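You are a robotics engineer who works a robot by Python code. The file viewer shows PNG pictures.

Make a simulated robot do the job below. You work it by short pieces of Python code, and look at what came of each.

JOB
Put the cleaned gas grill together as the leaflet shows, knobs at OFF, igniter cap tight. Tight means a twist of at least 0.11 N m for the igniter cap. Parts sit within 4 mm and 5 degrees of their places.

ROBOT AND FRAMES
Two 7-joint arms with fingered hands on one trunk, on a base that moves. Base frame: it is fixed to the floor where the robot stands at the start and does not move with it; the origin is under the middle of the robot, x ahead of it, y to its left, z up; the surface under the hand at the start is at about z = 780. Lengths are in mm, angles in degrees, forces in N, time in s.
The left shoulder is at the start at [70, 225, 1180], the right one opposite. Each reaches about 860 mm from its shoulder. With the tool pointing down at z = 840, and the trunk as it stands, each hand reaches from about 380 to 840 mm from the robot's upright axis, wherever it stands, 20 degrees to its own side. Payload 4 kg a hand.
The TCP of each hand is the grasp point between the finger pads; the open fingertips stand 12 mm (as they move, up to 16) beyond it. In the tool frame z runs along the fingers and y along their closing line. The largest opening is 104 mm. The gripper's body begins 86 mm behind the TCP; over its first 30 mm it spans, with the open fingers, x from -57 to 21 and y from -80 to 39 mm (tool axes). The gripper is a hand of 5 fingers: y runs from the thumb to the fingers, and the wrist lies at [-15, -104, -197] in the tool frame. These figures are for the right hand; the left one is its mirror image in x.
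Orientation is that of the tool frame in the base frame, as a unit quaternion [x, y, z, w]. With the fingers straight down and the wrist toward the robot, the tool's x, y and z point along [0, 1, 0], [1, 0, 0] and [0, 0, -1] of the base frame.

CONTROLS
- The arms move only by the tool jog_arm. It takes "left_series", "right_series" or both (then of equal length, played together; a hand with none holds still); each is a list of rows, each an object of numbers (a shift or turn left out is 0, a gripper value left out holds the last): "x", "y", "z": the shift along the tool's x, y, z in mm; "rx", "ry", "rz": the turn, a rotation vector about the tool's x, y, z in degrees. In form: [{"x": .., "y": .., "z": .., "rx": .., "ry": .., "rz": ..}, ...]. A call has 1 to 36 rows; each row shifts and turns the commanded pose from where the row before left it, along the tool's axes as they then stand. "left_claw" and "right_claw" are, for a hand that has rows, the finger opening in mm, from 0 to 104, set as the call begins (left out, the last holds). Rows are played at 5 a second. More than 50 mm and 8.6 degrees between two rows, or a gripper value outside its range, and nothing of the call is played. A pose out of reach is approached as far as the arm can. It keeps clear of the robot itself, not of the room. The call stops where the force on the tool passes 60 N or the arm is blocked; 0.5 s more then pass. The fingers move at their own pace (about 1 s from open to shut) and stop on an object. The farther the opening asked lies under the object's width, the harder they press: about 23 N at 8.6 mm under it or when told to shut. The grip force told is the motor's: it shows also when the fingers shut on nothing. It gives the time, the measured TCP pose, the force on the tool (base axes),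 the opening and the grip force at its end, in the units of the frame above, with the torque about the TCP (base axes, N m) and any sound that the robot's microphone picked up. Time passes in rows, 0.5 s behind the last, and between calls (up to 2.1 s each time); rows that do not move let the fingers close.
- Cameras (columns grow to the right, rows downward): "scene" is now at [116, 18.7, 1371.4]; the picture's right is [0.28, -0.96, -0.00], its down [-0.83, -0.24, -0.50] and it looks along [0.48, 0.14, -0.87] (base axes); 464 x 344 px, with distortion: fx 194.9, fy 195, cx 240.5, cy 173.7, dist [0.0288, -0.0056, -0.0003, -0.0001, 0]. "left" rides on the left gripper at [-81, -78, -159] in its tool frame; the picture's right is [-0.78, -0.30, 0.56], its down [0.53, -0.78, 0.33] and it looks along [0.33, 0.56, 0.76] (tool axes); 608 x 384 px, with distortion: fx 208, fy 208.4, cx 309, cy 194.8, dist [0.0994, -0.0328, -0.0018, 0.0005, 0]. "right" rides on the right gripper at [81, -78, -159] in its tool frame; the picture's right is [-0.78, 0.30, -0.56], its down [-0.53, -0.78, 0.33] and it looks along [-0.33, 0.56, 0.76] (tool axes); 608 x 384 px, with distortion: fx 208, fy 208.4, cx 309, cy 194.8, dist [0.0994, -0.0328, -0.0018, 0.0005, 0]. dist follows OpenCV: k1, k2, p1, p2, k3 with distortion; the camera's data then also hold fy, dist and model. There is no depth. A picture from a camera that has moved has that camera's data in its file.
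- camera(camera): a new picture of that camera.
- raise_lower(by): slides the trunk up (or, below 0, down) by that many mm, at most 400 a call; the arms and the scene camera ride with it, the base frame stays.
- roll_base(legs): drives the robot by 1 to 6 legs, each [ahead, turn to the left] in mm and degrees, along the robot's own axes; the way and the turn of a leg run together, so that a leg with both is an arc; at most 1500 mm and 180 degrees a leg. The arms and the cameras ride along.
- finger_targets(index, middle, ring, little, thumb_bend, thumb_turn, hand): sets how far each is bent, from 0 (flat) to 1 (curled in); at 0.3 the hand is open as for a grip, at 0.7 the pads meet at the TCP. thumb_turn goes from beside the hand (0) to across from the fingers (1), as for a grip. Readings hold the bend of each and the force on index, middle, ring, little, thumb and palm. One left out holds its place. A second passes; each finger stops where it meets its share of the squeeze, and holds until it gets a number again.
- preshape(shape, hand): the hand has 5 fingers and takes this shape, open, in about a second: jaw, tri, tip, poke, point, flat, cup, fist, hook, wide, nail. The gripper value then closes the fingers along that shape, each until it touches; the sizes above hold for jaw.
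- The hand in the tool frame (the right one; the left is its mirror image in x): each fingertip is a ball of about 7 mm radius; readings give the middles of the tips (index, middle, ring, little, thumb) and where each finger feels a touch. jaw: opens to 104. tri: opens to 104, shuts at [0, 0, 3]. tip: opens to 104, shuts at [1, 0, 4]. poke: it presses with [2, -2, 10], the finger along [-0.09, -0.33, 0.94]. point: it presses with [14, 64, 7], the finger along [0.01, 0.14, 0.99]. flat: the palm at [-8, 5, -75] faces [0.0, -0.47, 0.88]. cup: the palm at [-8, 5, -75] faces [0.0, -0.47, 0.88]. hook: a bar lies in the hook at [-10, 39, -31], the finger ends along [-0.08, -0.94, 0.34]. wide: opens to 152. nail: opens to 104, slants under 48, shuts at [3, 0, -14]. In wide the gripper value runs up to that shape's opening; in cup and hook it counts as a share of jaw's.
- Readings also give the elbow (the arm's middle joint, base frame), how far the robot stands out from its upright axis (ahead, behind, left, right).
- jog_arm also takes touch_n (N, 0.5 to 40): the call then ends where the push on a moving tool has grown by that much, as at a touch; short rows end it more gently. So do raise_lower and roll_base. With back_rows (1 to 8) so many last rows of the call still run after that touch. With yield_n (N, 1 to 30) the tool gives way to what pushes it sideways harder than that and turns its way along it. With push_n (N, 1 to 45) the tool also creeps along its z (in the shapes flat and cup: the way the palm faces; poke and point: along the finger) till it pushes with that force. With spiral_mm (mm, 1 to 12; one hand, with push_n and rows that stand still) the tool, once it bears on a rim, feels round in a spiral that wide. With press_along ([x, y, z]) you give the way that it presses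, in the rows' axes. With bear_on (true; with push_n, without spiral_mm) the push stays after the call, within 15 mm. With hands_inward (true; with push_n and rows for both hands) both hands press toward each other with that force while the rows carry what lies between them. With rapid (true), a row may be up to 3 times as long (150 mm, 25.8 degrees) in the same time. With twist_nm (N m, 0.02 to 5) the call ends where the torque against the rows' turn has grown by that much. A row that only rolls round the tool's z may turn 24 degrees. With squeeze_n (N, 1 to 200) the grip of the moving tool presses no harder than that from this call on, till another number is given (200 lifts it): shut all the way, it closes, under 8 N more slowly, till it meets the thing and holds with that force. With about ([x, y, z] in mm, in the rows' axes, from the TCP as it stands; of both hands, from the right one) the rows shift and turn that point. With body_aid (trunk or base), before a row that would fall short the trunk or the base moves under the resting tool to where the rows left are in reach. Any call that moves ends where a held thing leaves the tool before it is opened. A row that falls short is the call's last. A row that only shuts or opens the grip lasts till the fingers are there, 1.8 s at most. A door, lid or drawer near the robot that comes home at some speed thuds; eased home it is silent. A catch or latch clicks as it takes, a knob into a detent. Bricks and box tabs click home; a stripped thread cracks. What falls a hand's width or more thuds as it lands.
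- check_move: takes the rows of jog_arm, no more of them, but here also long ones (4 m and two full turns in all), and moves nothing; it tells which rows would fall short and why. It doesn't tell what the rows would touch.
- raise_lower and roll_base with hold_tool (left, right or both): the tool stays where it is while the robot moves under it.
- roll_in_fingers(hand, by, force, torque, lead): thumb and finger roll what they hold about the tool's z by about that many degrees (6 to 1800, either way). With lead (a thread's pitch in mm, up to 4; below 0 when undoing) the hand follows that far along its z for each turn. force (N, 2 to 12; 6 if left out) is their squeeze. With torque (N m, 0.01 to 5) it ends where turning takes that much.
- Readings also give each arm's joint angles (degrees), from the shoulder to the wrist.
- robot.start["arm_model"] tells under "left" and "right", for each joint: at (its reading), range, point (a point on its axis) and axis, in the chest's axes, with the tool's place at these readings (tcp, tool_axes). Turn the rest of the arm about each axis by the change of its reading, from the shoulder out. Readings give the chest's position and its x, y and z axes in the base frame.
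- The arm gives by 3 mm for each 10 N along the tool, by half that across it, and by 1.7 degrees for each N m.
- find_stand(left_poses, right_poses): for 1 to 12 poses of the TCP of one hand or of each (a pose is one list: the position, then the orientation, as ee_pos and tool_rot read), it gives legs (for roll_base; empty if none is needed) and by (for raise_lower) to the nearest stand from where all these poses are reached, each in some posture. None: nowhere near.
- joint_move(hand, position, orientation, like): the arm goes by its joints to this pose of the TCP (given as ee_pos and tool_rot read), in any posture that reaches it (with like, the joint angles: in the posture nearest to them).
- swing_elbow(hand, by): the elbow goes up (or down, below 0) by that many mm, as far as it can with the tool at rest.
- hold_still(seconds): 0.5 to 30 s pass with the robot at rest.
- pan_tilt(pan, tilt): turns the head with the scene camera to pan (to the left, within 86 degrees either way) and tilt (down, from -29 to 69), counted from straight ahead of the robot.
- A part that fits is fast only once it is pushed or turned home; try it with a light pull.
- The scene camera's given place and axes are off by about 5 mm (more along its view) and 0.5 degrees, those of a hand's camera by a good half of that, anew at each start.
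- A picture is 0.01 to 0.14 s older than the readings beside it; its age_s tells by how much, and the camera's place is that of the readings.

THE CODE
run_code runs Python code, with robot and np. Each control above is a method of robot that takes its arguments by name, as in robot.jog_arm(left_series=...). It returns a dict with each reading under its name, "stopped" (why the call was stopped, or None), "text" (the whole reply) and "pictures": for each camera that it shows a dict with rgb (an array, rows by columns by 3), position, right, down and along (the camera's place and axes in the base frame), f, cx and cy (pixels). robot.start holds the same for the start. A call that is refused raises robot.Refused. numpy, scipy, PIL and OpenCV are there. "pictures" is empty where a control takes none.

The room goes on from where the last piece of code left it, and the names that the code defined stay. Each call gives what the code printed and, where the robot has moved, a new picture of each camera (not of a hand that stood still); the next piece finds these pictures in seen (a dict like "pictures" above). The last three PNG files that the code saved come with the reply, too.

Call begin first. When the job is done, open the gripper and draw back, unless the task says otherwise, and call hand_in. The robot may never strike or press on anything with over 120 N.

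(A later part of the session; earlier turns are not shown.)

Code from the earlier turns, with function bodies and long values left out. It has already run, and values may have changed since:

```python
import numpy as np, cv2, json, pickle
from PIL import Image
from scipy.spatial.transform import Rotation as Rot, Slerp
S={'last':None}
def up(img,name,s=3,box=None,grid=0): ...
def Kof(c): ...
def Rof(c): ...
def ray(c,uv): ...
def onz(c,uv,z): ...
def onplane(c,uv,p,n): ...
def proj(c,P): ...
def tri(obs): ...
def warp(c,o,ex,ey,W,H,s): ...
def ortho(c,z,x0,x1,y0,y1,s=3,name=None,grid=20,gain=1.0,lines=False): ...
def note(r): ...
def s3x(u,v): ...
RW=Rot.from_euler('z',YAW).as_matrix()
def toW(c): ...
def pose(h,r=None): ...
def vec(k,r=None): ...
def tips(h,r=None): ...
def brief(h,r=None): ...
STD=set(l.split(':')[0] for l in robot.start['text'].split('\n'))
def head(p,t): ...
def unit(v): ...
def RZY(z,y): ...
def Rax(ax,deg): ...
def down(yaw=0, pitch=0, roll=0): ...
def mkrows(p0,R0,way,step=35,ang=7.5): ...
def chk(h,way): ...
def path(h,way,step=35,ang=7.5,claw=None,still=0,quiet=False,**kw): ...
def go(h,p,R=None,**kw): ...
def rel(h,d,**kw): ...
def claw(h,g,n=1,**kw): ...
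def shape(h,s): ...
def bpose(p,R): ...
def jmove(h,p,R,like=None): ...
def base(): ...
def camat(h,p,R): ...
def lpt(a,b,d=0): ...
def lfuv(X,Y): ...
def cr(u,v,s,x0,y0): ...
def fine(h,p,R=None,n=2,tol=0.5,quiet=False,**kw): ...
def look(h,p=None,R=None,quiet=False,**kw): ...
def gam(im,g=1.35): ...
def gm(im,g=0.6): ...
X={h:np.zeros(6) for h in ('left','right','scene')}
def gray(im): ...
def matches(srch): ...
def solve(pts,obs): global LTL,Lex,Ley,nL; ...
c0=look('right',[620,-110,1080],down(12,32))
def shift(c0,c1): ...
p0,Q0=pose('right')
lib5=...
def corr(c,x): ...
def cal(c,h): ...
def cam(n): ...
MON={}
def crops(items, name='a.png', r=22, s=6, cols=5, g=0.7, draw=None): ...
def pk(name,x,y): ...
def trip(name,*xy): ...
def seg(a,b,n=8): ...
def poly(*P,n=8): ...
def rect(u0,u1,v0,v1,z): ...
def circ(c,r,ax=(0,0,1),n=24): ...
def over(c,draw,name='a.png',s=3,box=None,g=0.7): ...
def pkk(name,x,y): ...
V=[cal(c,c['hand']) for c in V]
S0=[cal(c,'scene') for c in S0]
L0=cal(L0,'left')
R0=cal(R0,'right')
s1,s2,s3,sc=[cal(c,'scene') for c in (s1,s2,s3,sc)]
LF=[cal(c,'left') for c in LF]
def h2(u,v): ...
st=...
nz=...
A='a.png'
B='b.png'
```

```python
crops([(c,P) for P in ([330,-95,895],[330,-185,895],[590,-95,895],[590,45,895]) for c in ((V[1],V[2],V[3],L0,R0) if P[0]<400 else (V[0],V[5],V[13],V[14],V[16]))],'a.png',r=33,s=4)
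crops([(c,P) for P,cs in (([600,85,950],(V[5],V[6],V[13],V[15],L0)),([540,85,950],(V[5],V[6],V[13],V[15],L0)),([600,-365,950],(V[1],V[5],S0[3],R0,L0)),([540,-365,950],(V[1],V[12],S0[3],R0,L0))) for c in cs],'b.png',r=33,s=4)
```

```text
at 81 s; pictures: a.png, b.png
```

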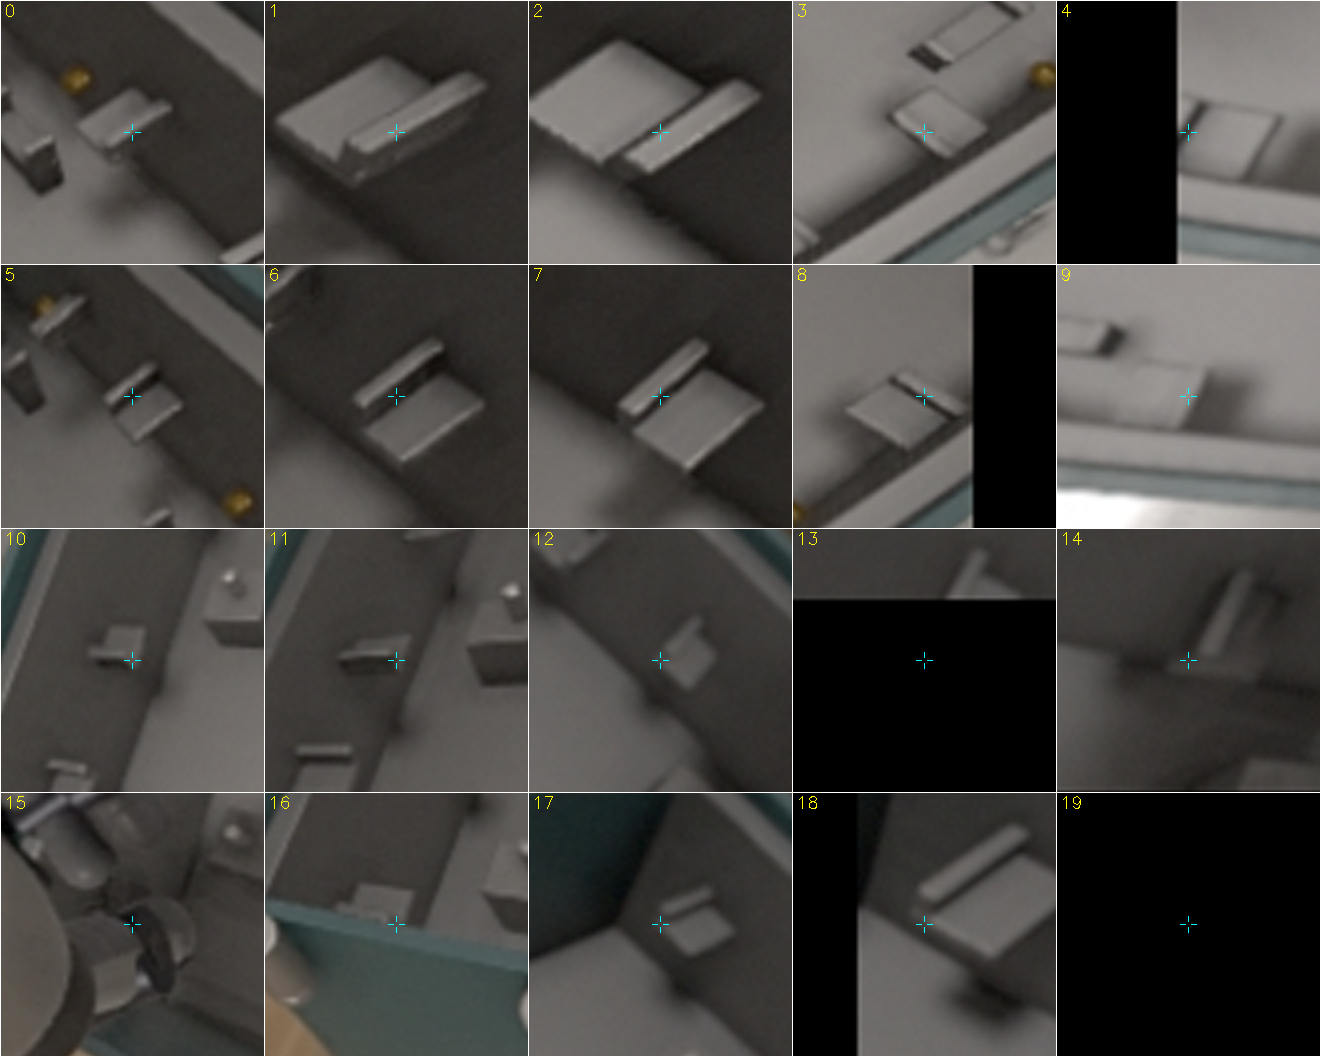

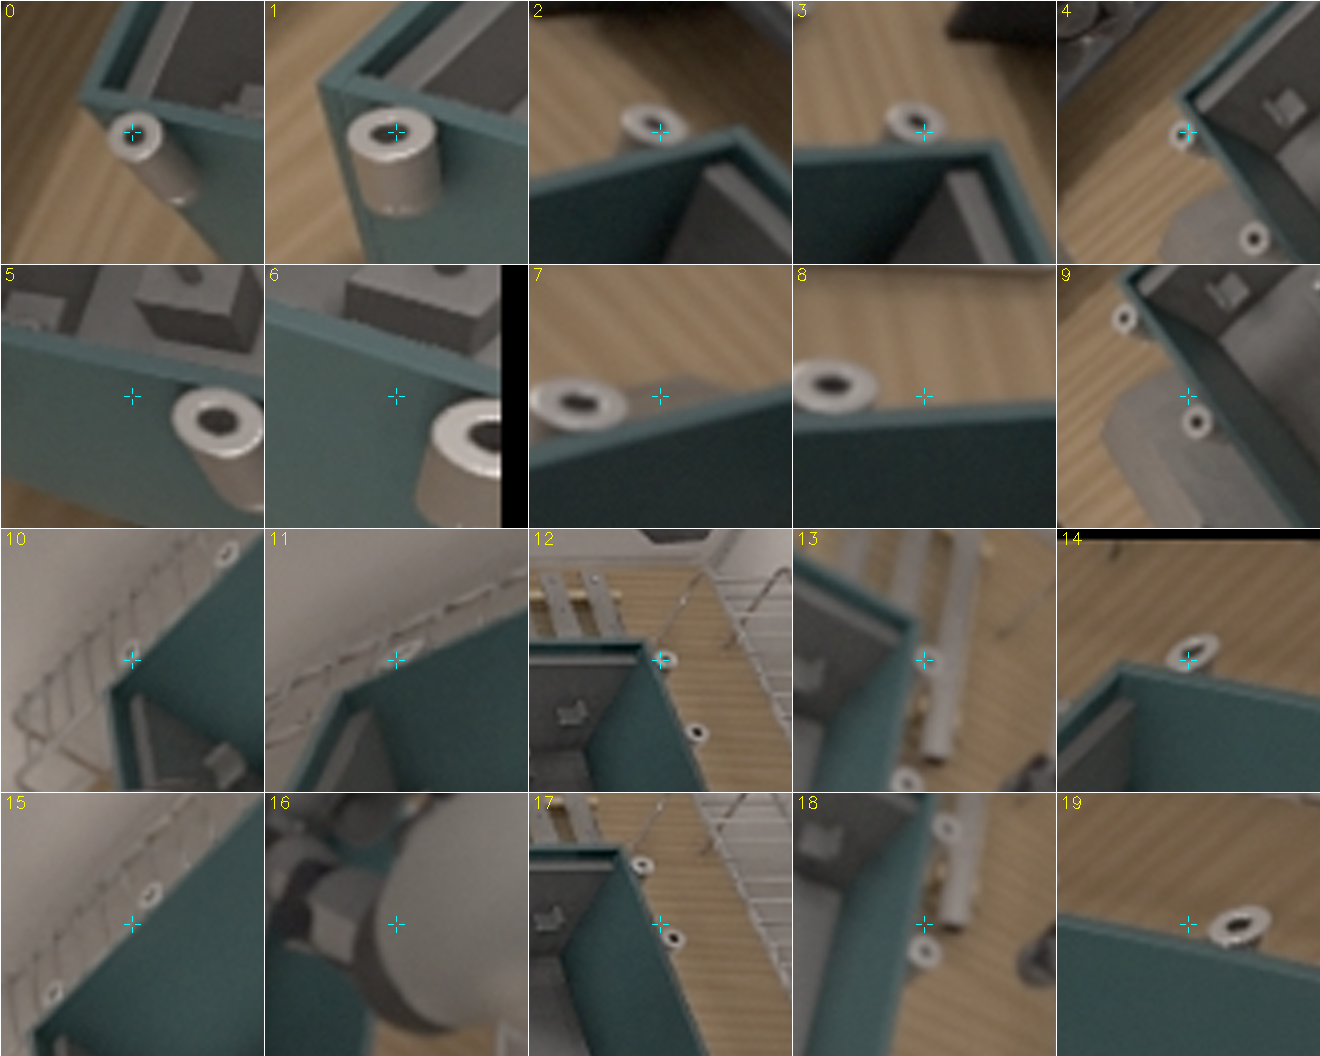

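```python
print('sockets'); trip(B,(133,135),(390,134),(653,123),(915,121),(1185,135)); trip(B,(217,421),(490,436),(579,403),(832,385),(1197,422))
trip(B,(132,654),(400,655),(665,659),(925,661),(1192,653)); trip(B,(150,895),(673,938),(925,951),(1239,925))
print('rim corners BL, BR'); trip(B,(80,98),(319,80),(741,126),(1000,142),(1175,96)); trip(B,(108,691),(343,692),(646,640),(919,622),(1118,662))
print('ledge inner corner BL'); trip(B,(705,177),(945,178))
print('bracket front L of mid: shelf inner free corner, inner wall corner, lip top free, lip top wall')
trip(A,(78,128),(277,123),(926,87),(1280,114)); trip(A,(133,89),(385,56),(619,39),(987,128)); trip(A,(112,140),(353,147),(633,165),(896,121)); trip(A,(165,105),(477,80),(750,90),(950,155))
print('front R of mid'); trip(A,(137,440),(402,465),(688,468),(846,411)); trip(A,(182,404),(484,403),(764,405),(909,450));trip(A,(108,396),(360,400),(623,412),(898,375)); trip(A,(152,367),(437,345),(703,343),(960,413))
print('back'); trip(A,(145,627),(689,689)); trip(A,(690,957),(988,955),(413,889)); trip(A,(664,912),(924,892)); trip(A,(709,890),(1021,828))
```

```text
sockets
[598.3  87.2 952.6] [0.6, 1.5, 0.4, 1.0, 0.2]
[524.2  87.5 952.5] [2.0, 3.2, 0.9, 1.5, 0.5]
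[ 598.6 -366.1  951.6] [0.4, 0.4, 0.5, 0.5, 0.7]
[ 524.  -367.1  952.5] [0.3, 0.3, 0.1, 1.1]
rim corners BL, BR
[622.   78.3 951.9] [1.4, 1.0, 0.8, 0.7, 0.2]
[ 620.3 -358.1  951. ] [0.3, 1.8, 0.5, 0.2, 1.9]
ledge inner corner BL
[601.5  67.2 947.4] [0.4, 0.4]
bracket front L of mid: shelf inner free corner, inner wall corner, lip top free, lip top wall
[ 338.5 -108.1  892.7] [0.4, 0.9, 1.1, 0.5]
[ 321.7 -108.6  894. ] [0.4, 0.5, 0.8, 0.6]
[336.9 -93.2 899.6] [0.9, 2.4, 2.0, 1.3]
[321.8 -93.1 901.7] [0.3, 0.5, 0.6, 0.3]
front R of mid
[ 337.7 -169.6  892.4] [0.4, 0.7, 0.6, 0.5]
[ 321.3 -169.3  893.6] [0.0, 0.3, 0.1, 0.1]
[ 338.  -184.3  902.4] [0.9, 0.4, 1.5, 0.7]
[ 321.7 -184.1  901.6] [0.3, 0.2, 1.2, 0.5]
back
[ 590.7 -110.6  893.2] [0.0, 0.0]
[589.7  30.8 894.6] [1.0, 2.4, 0.4]
[596.5  50.9 891.3] [0.6, 1.2]
[611.8  49.3 896.2] [0.2, 0.3]
at 81 s; pictures: none, as the robot has not moved
```

```python
UC,VC=463.,-139.8; BV=[VC+140.6,VC,VC-140.6]
def boxmodel():
    D=[rect(304.5,621.5,VC-218.3,VC+218.3,952),rect(309.5,616.5,VC-213.3,VC+213.3,952),seg([321.5,VC-210,942],[321.5,VC+210,942]),seg([604.5,VC-210,942],[604.5,VC+210,942]),rect(321.5,604.5,VC-213.3,VC+213.3,842)]
    for v in BV:
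        D+=[rect(556.5,583,v-11,v+11,867),seg([568.6,v,867],[568.6,v,883],2),seg([321.5,v,870],[328,v,870],2),rect(339,350,v-14,v+14,859)]
        for s in (1,-1):
            D+=[rect(321.5,338,v+s*30.5,v+s*44,893),rect(588,604.5,v+s*30.5,v+s*44,893)]
    for u in (524.1,598.4):
        for s in (1,-1): D.append(circ([u,VC+s*227,952.3],3.5))
    return D
BM=boxmodel()
over(V[3],BM,'a.png',3.5,(300,0,608,300)); over(V[13],BM,'b.png',3.5,(0,130,400,384)); over(V[1],BM,'c.png',3.5,(220,0,608,384))
```

```text
at 81 s; pictures: a.png, b.png, c.png
```

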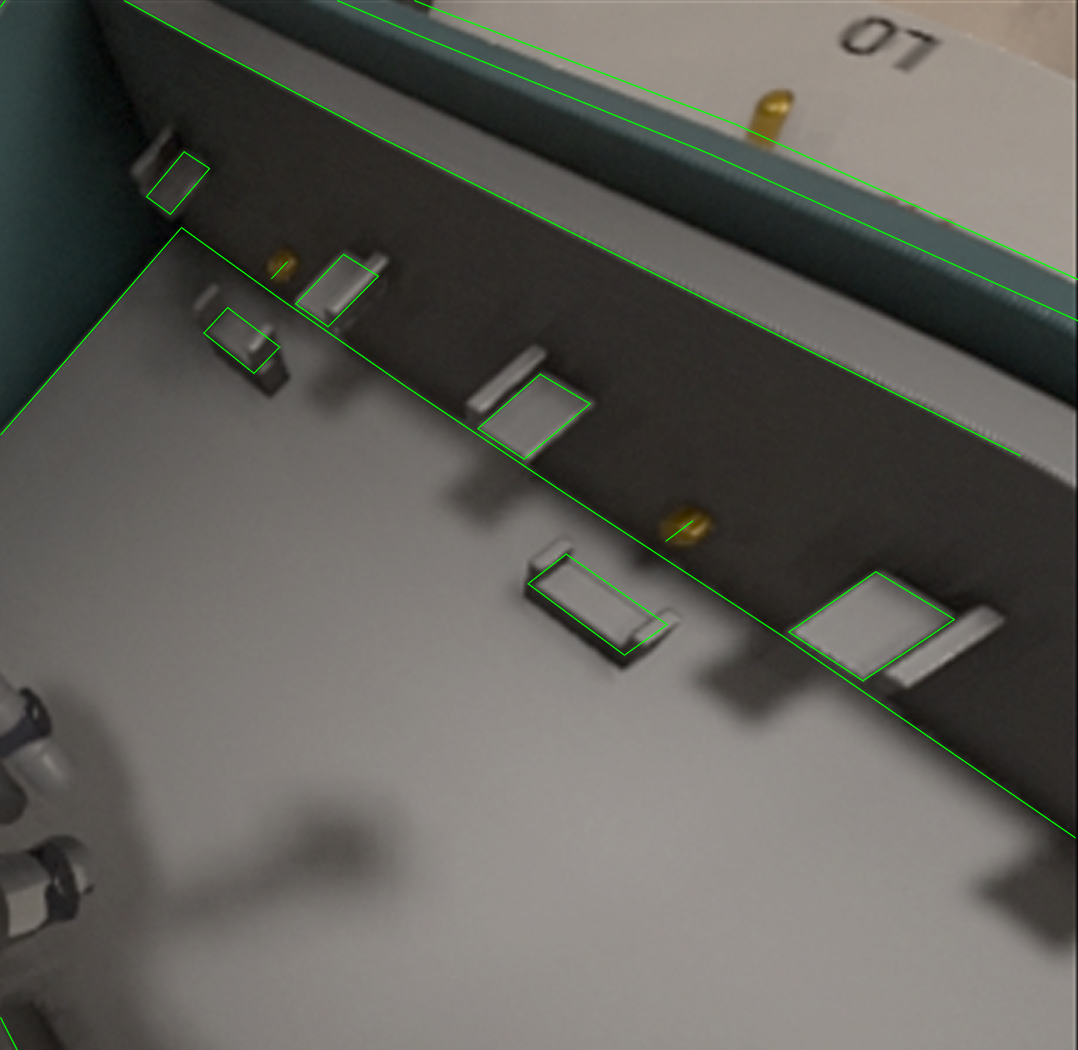

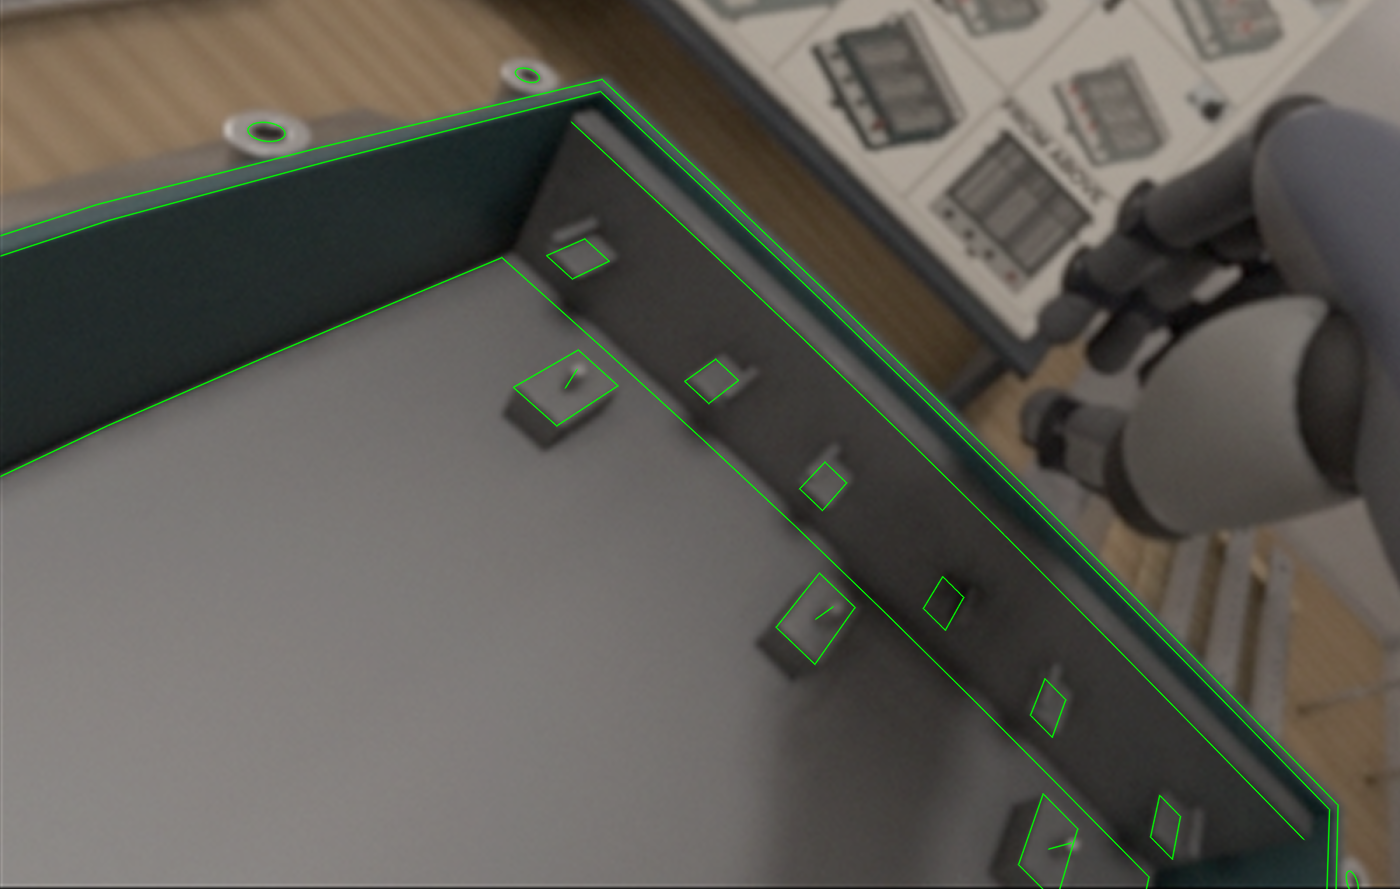

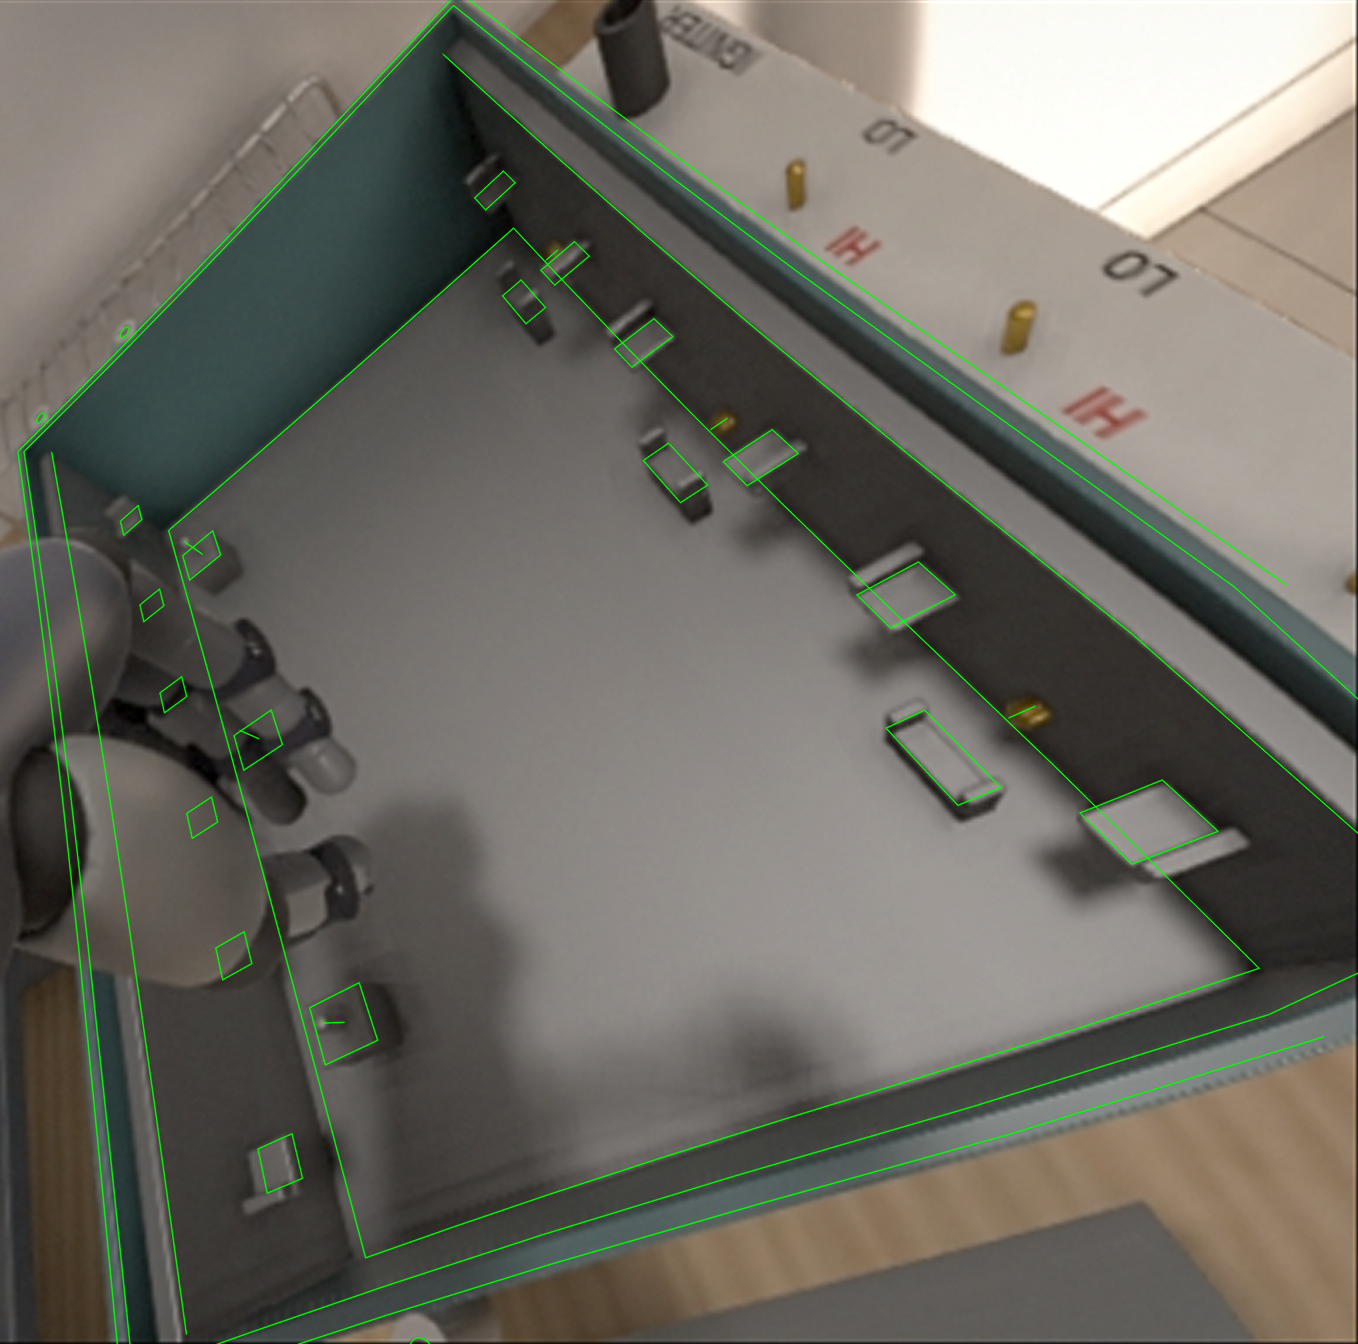

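```python
print(onz(S0[3],s3x(958,268),805),onz(S0[3],s3x(988,268),805),onz(S0[3],s3x(1021,268),805),onz(S0[3],s3x(875,237),805))
chk('right',[([680,-250,1060],down(10,25)),([720,-380,1000],down(5,20))])
look('right',[680,-220,1070],down(10,25))
look('right',[700,-300,1040],down(10,20))
up(gm(V[-1],.8),'a.png',2)
```

```text
[ 874.5  -354.61  805.  ] [ 874.1  -398.01  805.  ] [ 873.6  -445.56  805.  ] [ 946.73 -242.22  805.  ]
every row is in reach
right fingertips at the last pose, as now bent (base frame): [[796.0, -200.0, 998.0], [801.0, -216.0, 998.0], [805.0, -232.0, 1000.0], [807.0, -247.0, 1013.0], [775.0, -213.0, 990.0]]
view 20 right [ 681.9 -216.9 1067.7] elbow [ 262. -434. 1283.]
view 21 right [ 700.6 -300.7 1035.9] elbow [ 255. -449. 1270.]
at 85 s; pictures: scene, right, a.png
```

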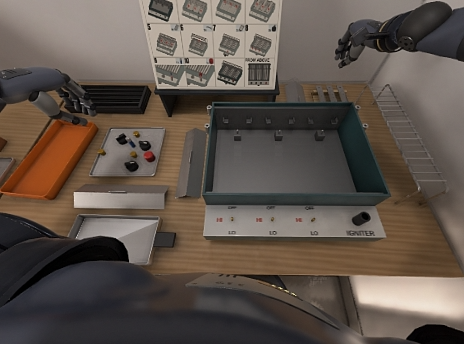

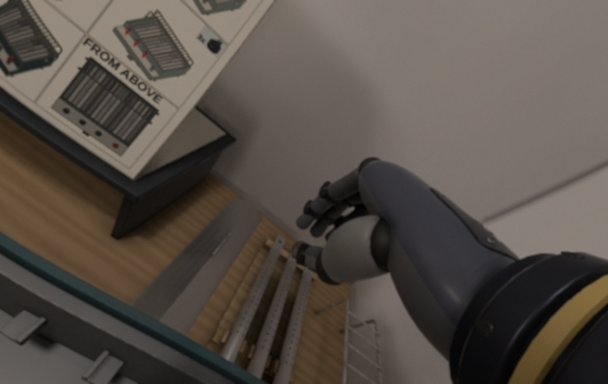

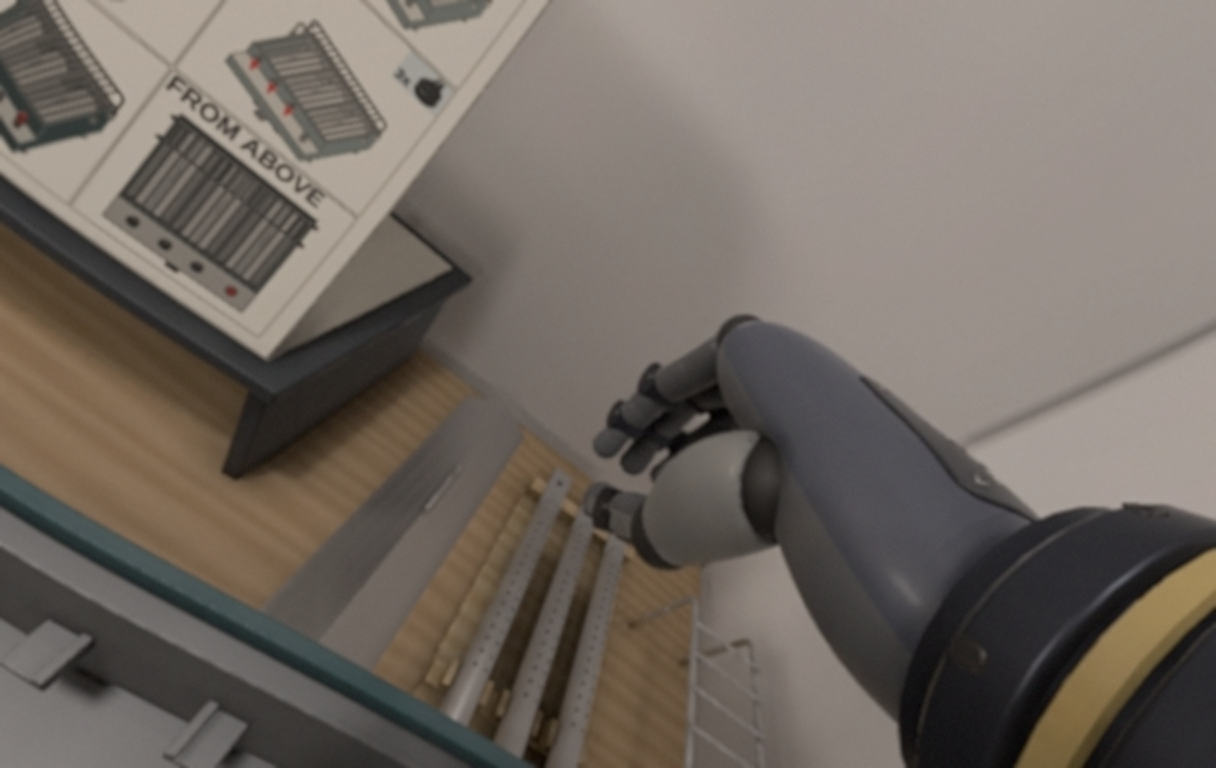

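```python
look('right',[730,-380,1020],down(5,15))
look('right',[600,-250,1080],down(10,15))
go('left',[400,250,1050],down(-70,0),quiet=True)
look('left',[330,250,950],down(-115,15))
up(gm(V[22],.8),'a.png',3,(100,130,450,384),20)
up(gm(V[-1],.7),'b.png',2,None,20)
```

```text
view 22 right [ 728.2 -381.2 1024.7] elbow [ 274. -439. 1233.]
view 23 right [ 599.7 -250.4 1079. ] elbow [ 208. -471. 1311.]
view 24 left [329.4 245.5 951.6] elbow [ 133.  492. 1023.]
at 92 s; pictures: scene, right, left, a.png, b.png
```

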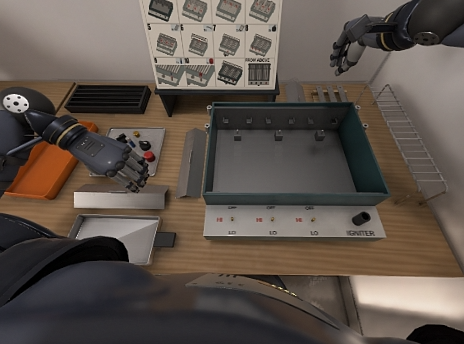

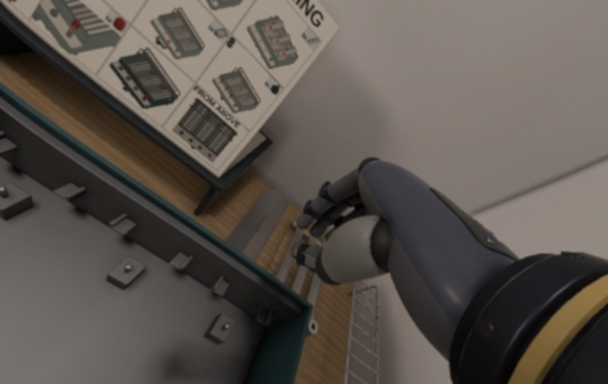

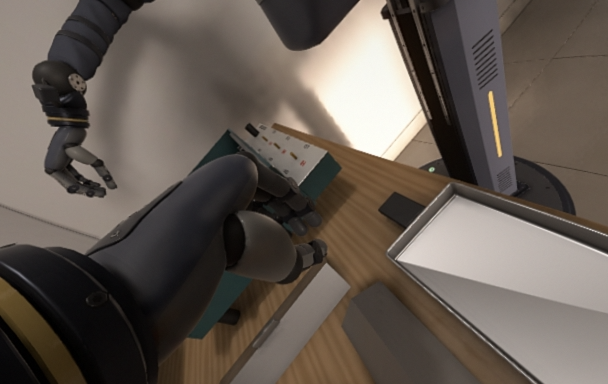

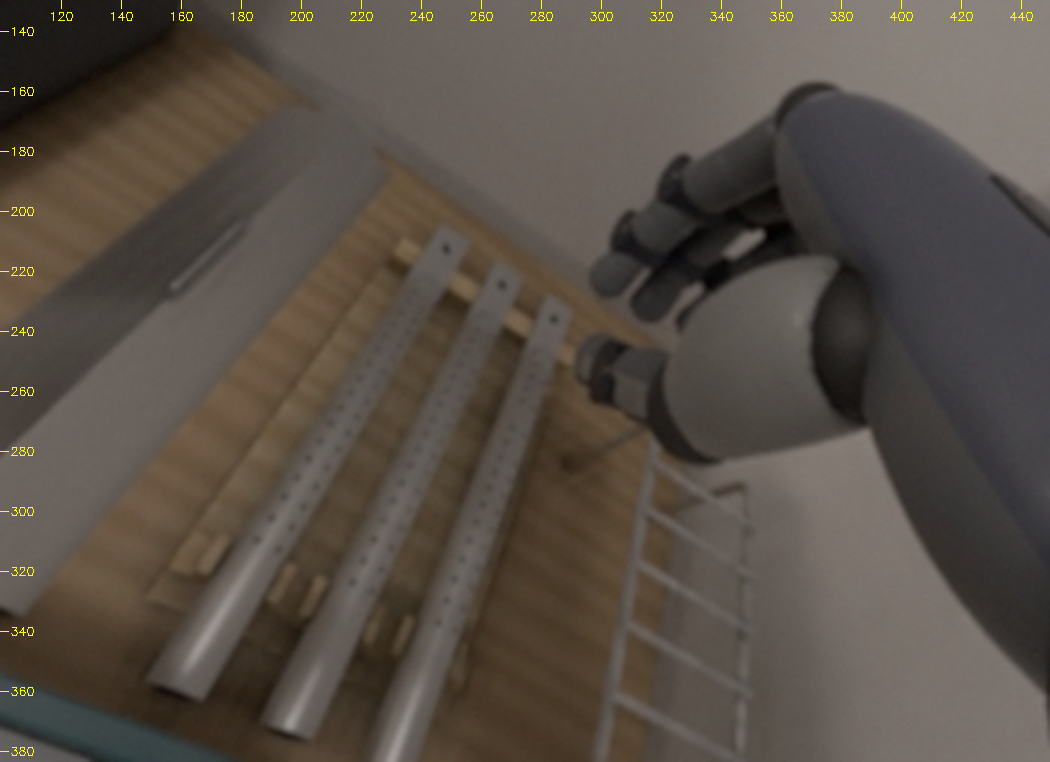

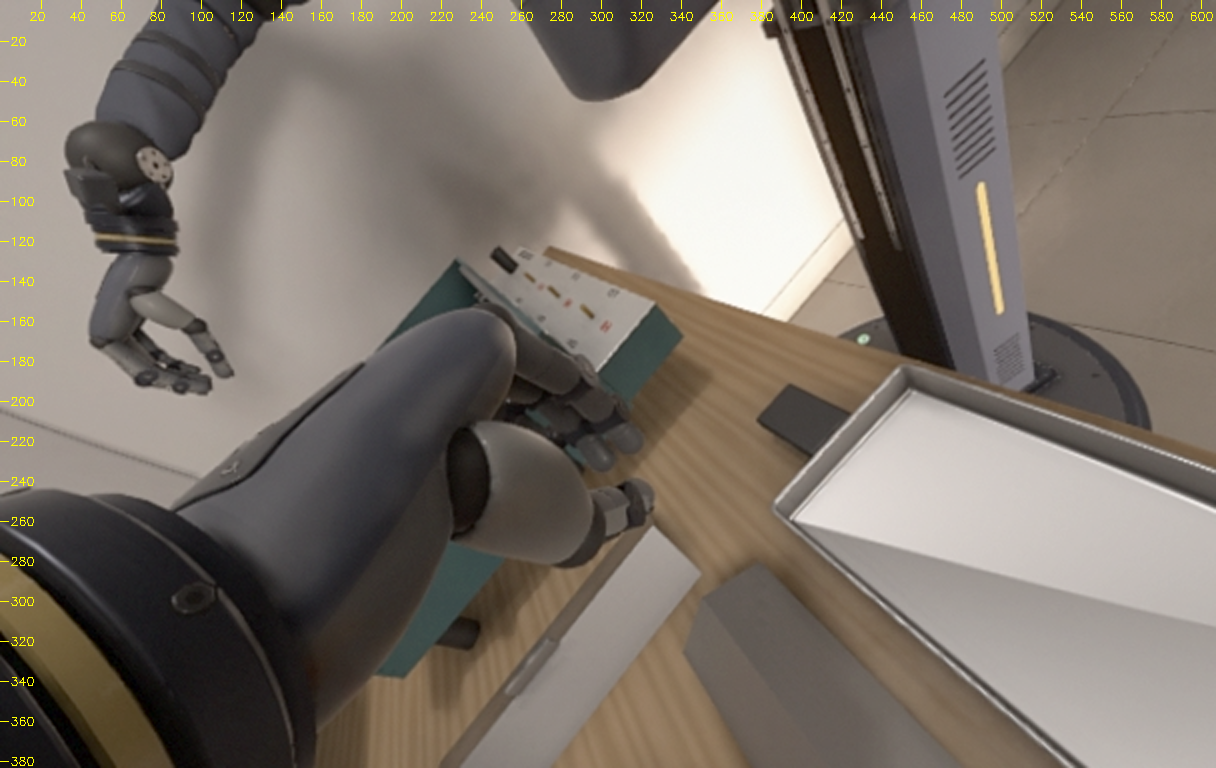

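```python
print('torso',tri([(V[4],(418,108)),(V[24],(317,45))]),tri([(V[4],(322,78)),(V[24],(285,45))]))
print('col foot',tri([(V[4],(498,198)),(V[24],(505,197))]), 'green',tri([(V[4],(425,159)),(V[24],(431.5,169.5))]))
print('stripe',tri([(V[4],(539,106)),(V[24],(490,91))]),tri([(V[4],(518,160)),(V[24],(499,156))]))
# column front-left edge: rays against base-frame plane y=65
for c,uv in ((V[24],(445,100)),(V[24],(400,50)),(V[4],(495,80))):
    print(RW@onplane(c,uv,RW.T@np.array([0,45,0]),RW.T@np.array([0,1,0])))
hs=[tri([(V[22],(248.2,212.3)),(V[21],(279.5,241.5)),(S0[3],s3x(956,263))]),tri([(V[22],(267,224.5)),(S0[3],s3x(987,263))]),tri([(V[22],(284.2,236)),(S0[3],s3x(1018,263))])]
print(hs)
vs=[V[22],V[21],V[20],V[16],R0]
crops([(c,P) for P in ([875,-395,825],[645,-395,825],[760,-240,810]) for c in vs],'a.png',r=45,s=3)
```

```text
torso (array([ 142.25,   75.16, 1005.3 ]), [2.2, 1.4]) (array([ 129.5 ,  -47.01, 1017.12]), [0.8, 0.6])
col foot (array([-58.32, 106.21, 313.78]), [6.2, 6.3]) green (array([-123.95, -176.22,  254.89]), [0.2, 0.2])
stripe (array([-94.28, 103.1 , 694.34]), [0.2, 0.1]) (array([-92.01, 102.5 , 486.47]), [0.2, 0.3])
[-52.64  45.   725.4 ]
[ -4.85  45.   884.31]
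[-51.65  45.   818.42]
[(array([ 886.75, -355.69,  804.06]), [0.4, 1.0, 0.3]), (array([ 890.75, -402.46,  800.39]), [0.4, 0.2]), (array([ 892.39, -449.58,  798.67]), [0.6, 0.3])]
at 92 s; pictures: a.png
```

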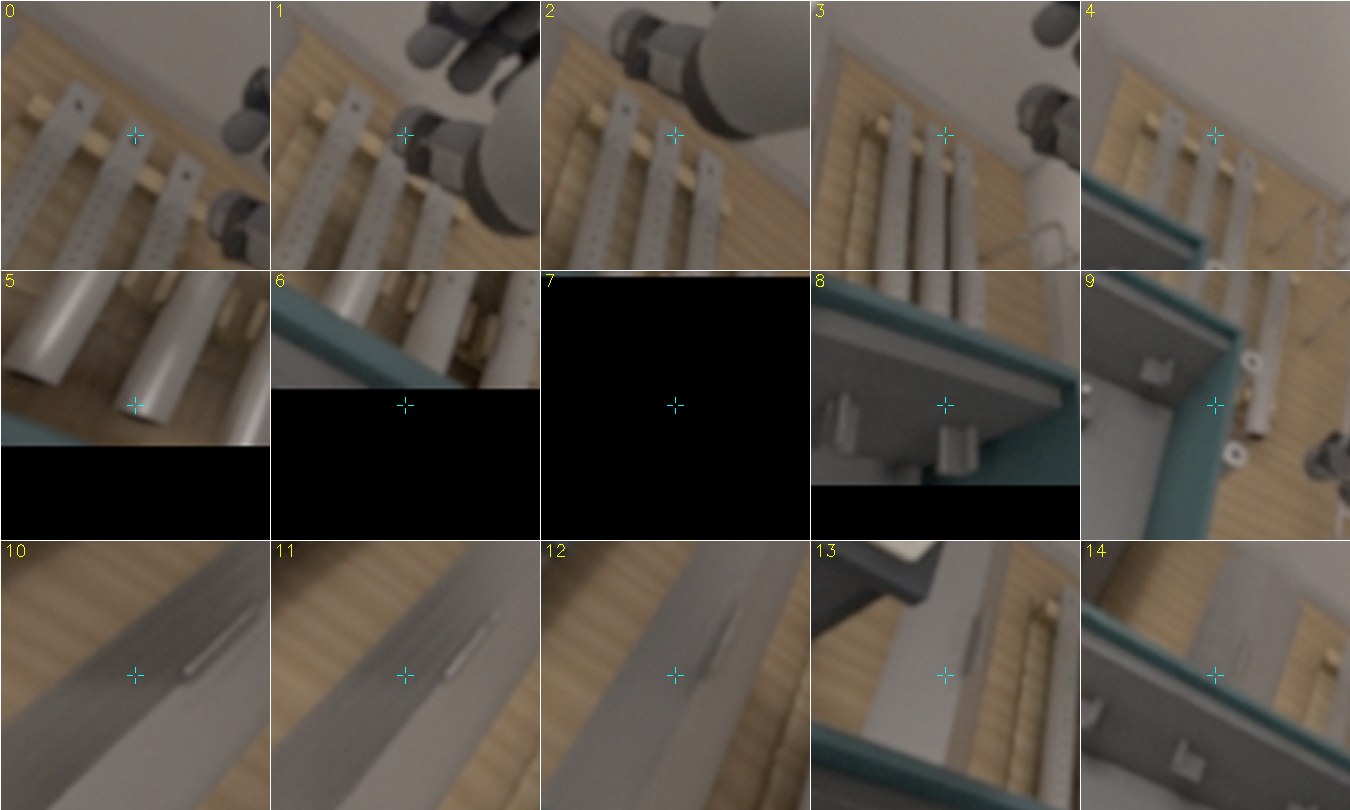

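```python
def edgeplane(c,a,b):
    o,d1=ray(c,a); _,d2=ray(c,b); n=unit(np.cross(d1,d2)); return n,n@o
pl=[edgeplane(s3,s3x(505,0),s3x(577,410)),edgeplane(V[21],h2(970,440),h2(1216,320)),edgeplane(V[1],h2(0,150),h2(390,326)),edgeplane(V[5],(337,0),(400,88))]
print('wall corner',np.linalg.lstsq(np.array([p[0][:2] for p in pl]),np.array([p[1]-p[0][2]*1000 for p in pl]),rcond=None)[0])
go('left',[400,280,1080],down(-60,10),quiet=True)
def roll(legs,**kw):
    r=note(robot.roll_base(legs=legs,**kw)); print('base',base(),r['stopped'],'chest z',r['chest position'][2],[l for l in r['text'].split('\n') if l.split(':')[0] not in STD]); return r
roll([[105,0]])
brief('right')
roll([[0,20]])
brief('right');brief('left')
s=head(-10,55); over(s,BM,'a.png',3)
```

```text
wall corner [ 991.21 -643.86]
base [103.36 -23.06 -12.6 ] None chest z 1178.7 []
R t 96.3 stop: None | p [ 702.1 -271.5 1078.8] z [ 0.25  0.04 -0.97] y [0.95 0.17 0.26] F [-0.5  0.4  0.6] T [ 0.01 -0.    0.  ] gap 9.4 grip 0.1 ff [0.0, 0.1, 0.0, 0.0, 0.0, 0.1] elb [ 314. -492. 1310.]
base [104.64 -26.43   7.1 ] None chest z 1180.4 []
R t 98.4 stop: None | p [ 751.1  -53.4 1079.7] z [ 0.22  0.12 -0.97] y [0.84 0.48 0.26] F [-0.2 -0.6 -0.2] T [-0.   -0.01  0.04] gap 9.4 grip 0.0 ff [0.0, 0.0, 0.1, 0.0, 0.0, 0.0] elb [ 464. -394. 1312.]
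L t 98.4 stop: None | p [ 382.4  378.7 1080.9] z [ 0.13 -0.11 -0.99] y [ 0.75 -0.64  0.17] F [-0.8  0.7 -0.2] T [0.01 0.01 0.  ] gap 9.6 grip 0.2 ff [0.0, 0.0, 0.0, 0.1, 0.1, 0.1] elb [  57.  501. 1048.]
at 100 s; pictures: scene, right, left, a.png
```

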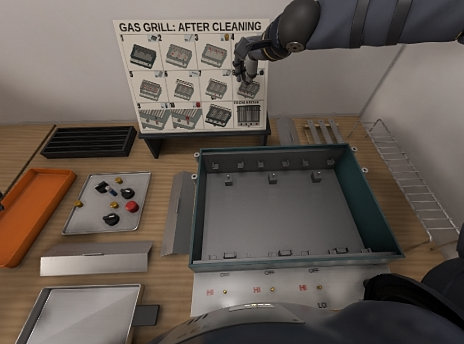

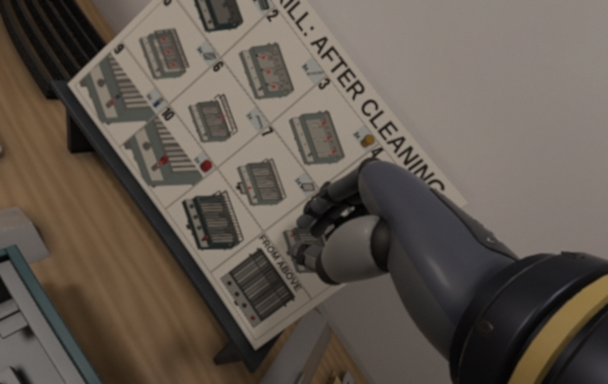

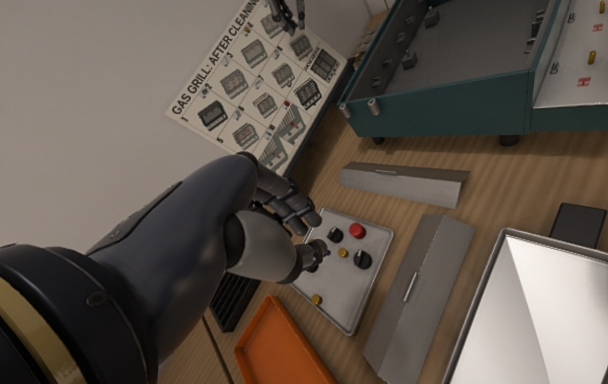

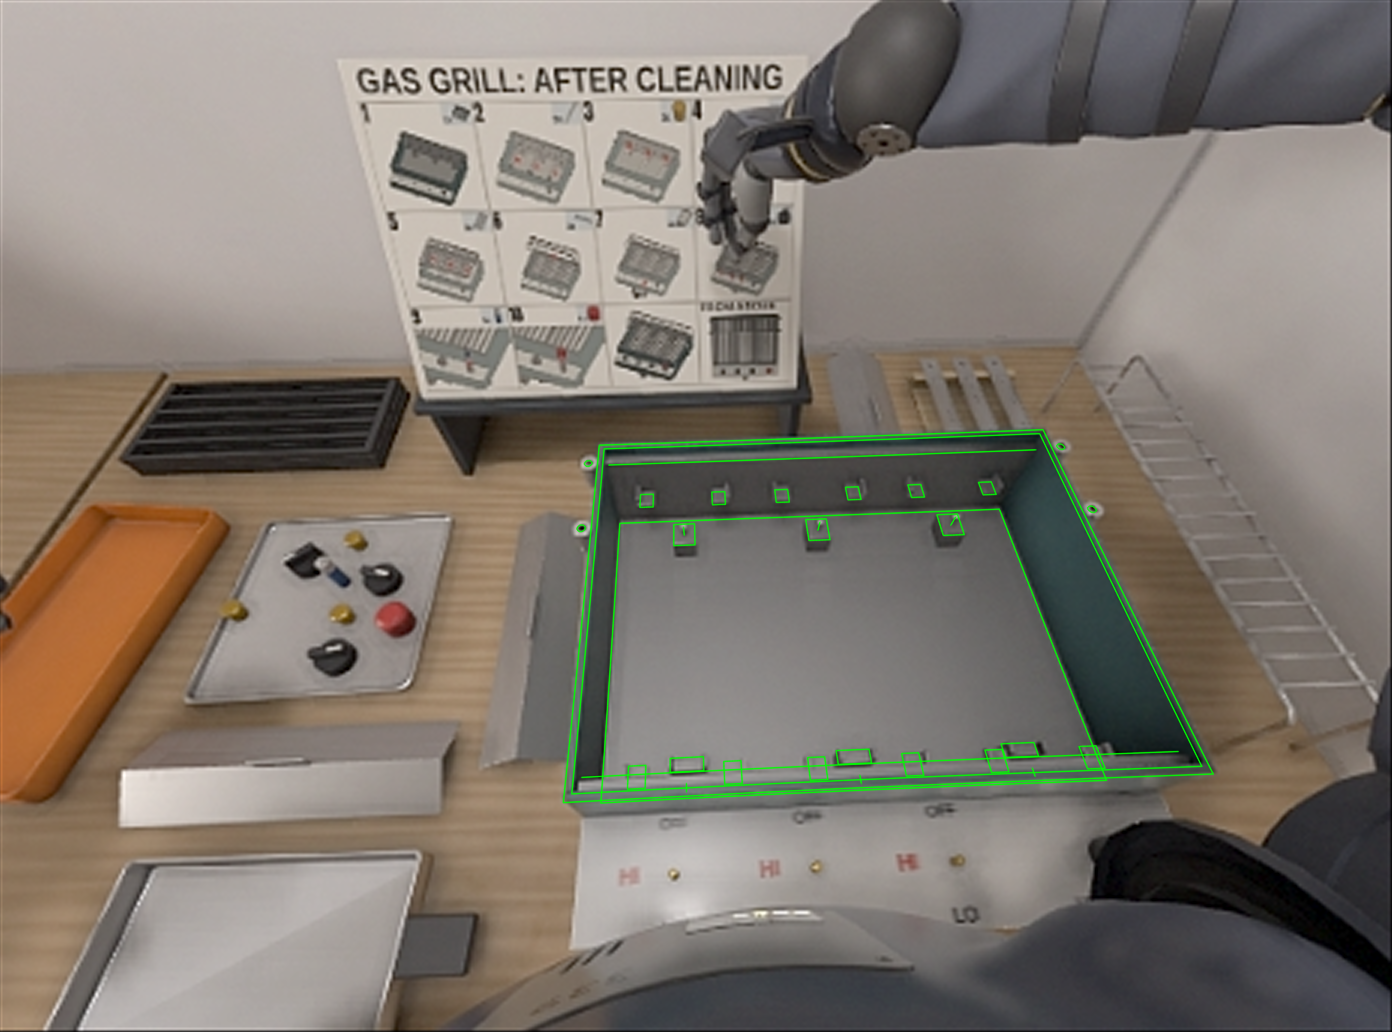

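```python
go('right',[720,-230,1080],down(30,5),quiet=True); brief('right')
roll([[0,16]],hold_tool='right'); brief('right')
Rb=down(90,-8)
chk('right',[([765,-355,1000],Rb),([765,-355,805],Rb),([765,-450,805],Rb)])
```

```text
R t 101.4 stop: None | p [ 720.9 -229.3 1080.1] z [ 0.07  0.04 -1.  ] y [0.86 0.5  0.09] F [ 0.5  1.3 -0.5] T [ 0.02 -0.02 -0.01] gap 9.4 grip 0.1 ff [0.0, 0.0, 0.0, 0.0, 0.0, 0.0] elb [ 381. -497. 1274.]
   >> right joints allow a turn about the tool's z of: [200.0, 0.0]
base [106.6  -25.95  23.  ] None chest z 1180.3 []
R t 104.6 stop: None | p [ 720.  -231.2 1079.9] z [ 0.08  0.05 -1.  ] y [0.86 0.5  0.09] F [-0.5 -0.5  0.2] T [-0.01  0.02  0.  ] gap 9.4 grip 0.0 ff [0.0, 0.0, 0.1, 0.0, 0.0, 0.0] elb [ 396. -500. 1180.]
right hand would fall short: row 1, 2, 3, 4 (row 1: joint 7 at its end (1 is at the shoulder); short by 66.0 mm and 26.0 degrees; another posture of the arm reaches the last pose; with body_aid the robot looks for a place from which the rows are in reach)
right fingertips at the last pose, as now bent (base frame): [[839.0, -258.0, 800.0], [856.0, -254.0, 800.0], [871.0, -250.0, 803.0], [885.0, -243.0, 816.0], [850.0, -281.0, 805.0]]
at 105 s; pictures: scene, right, left
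```

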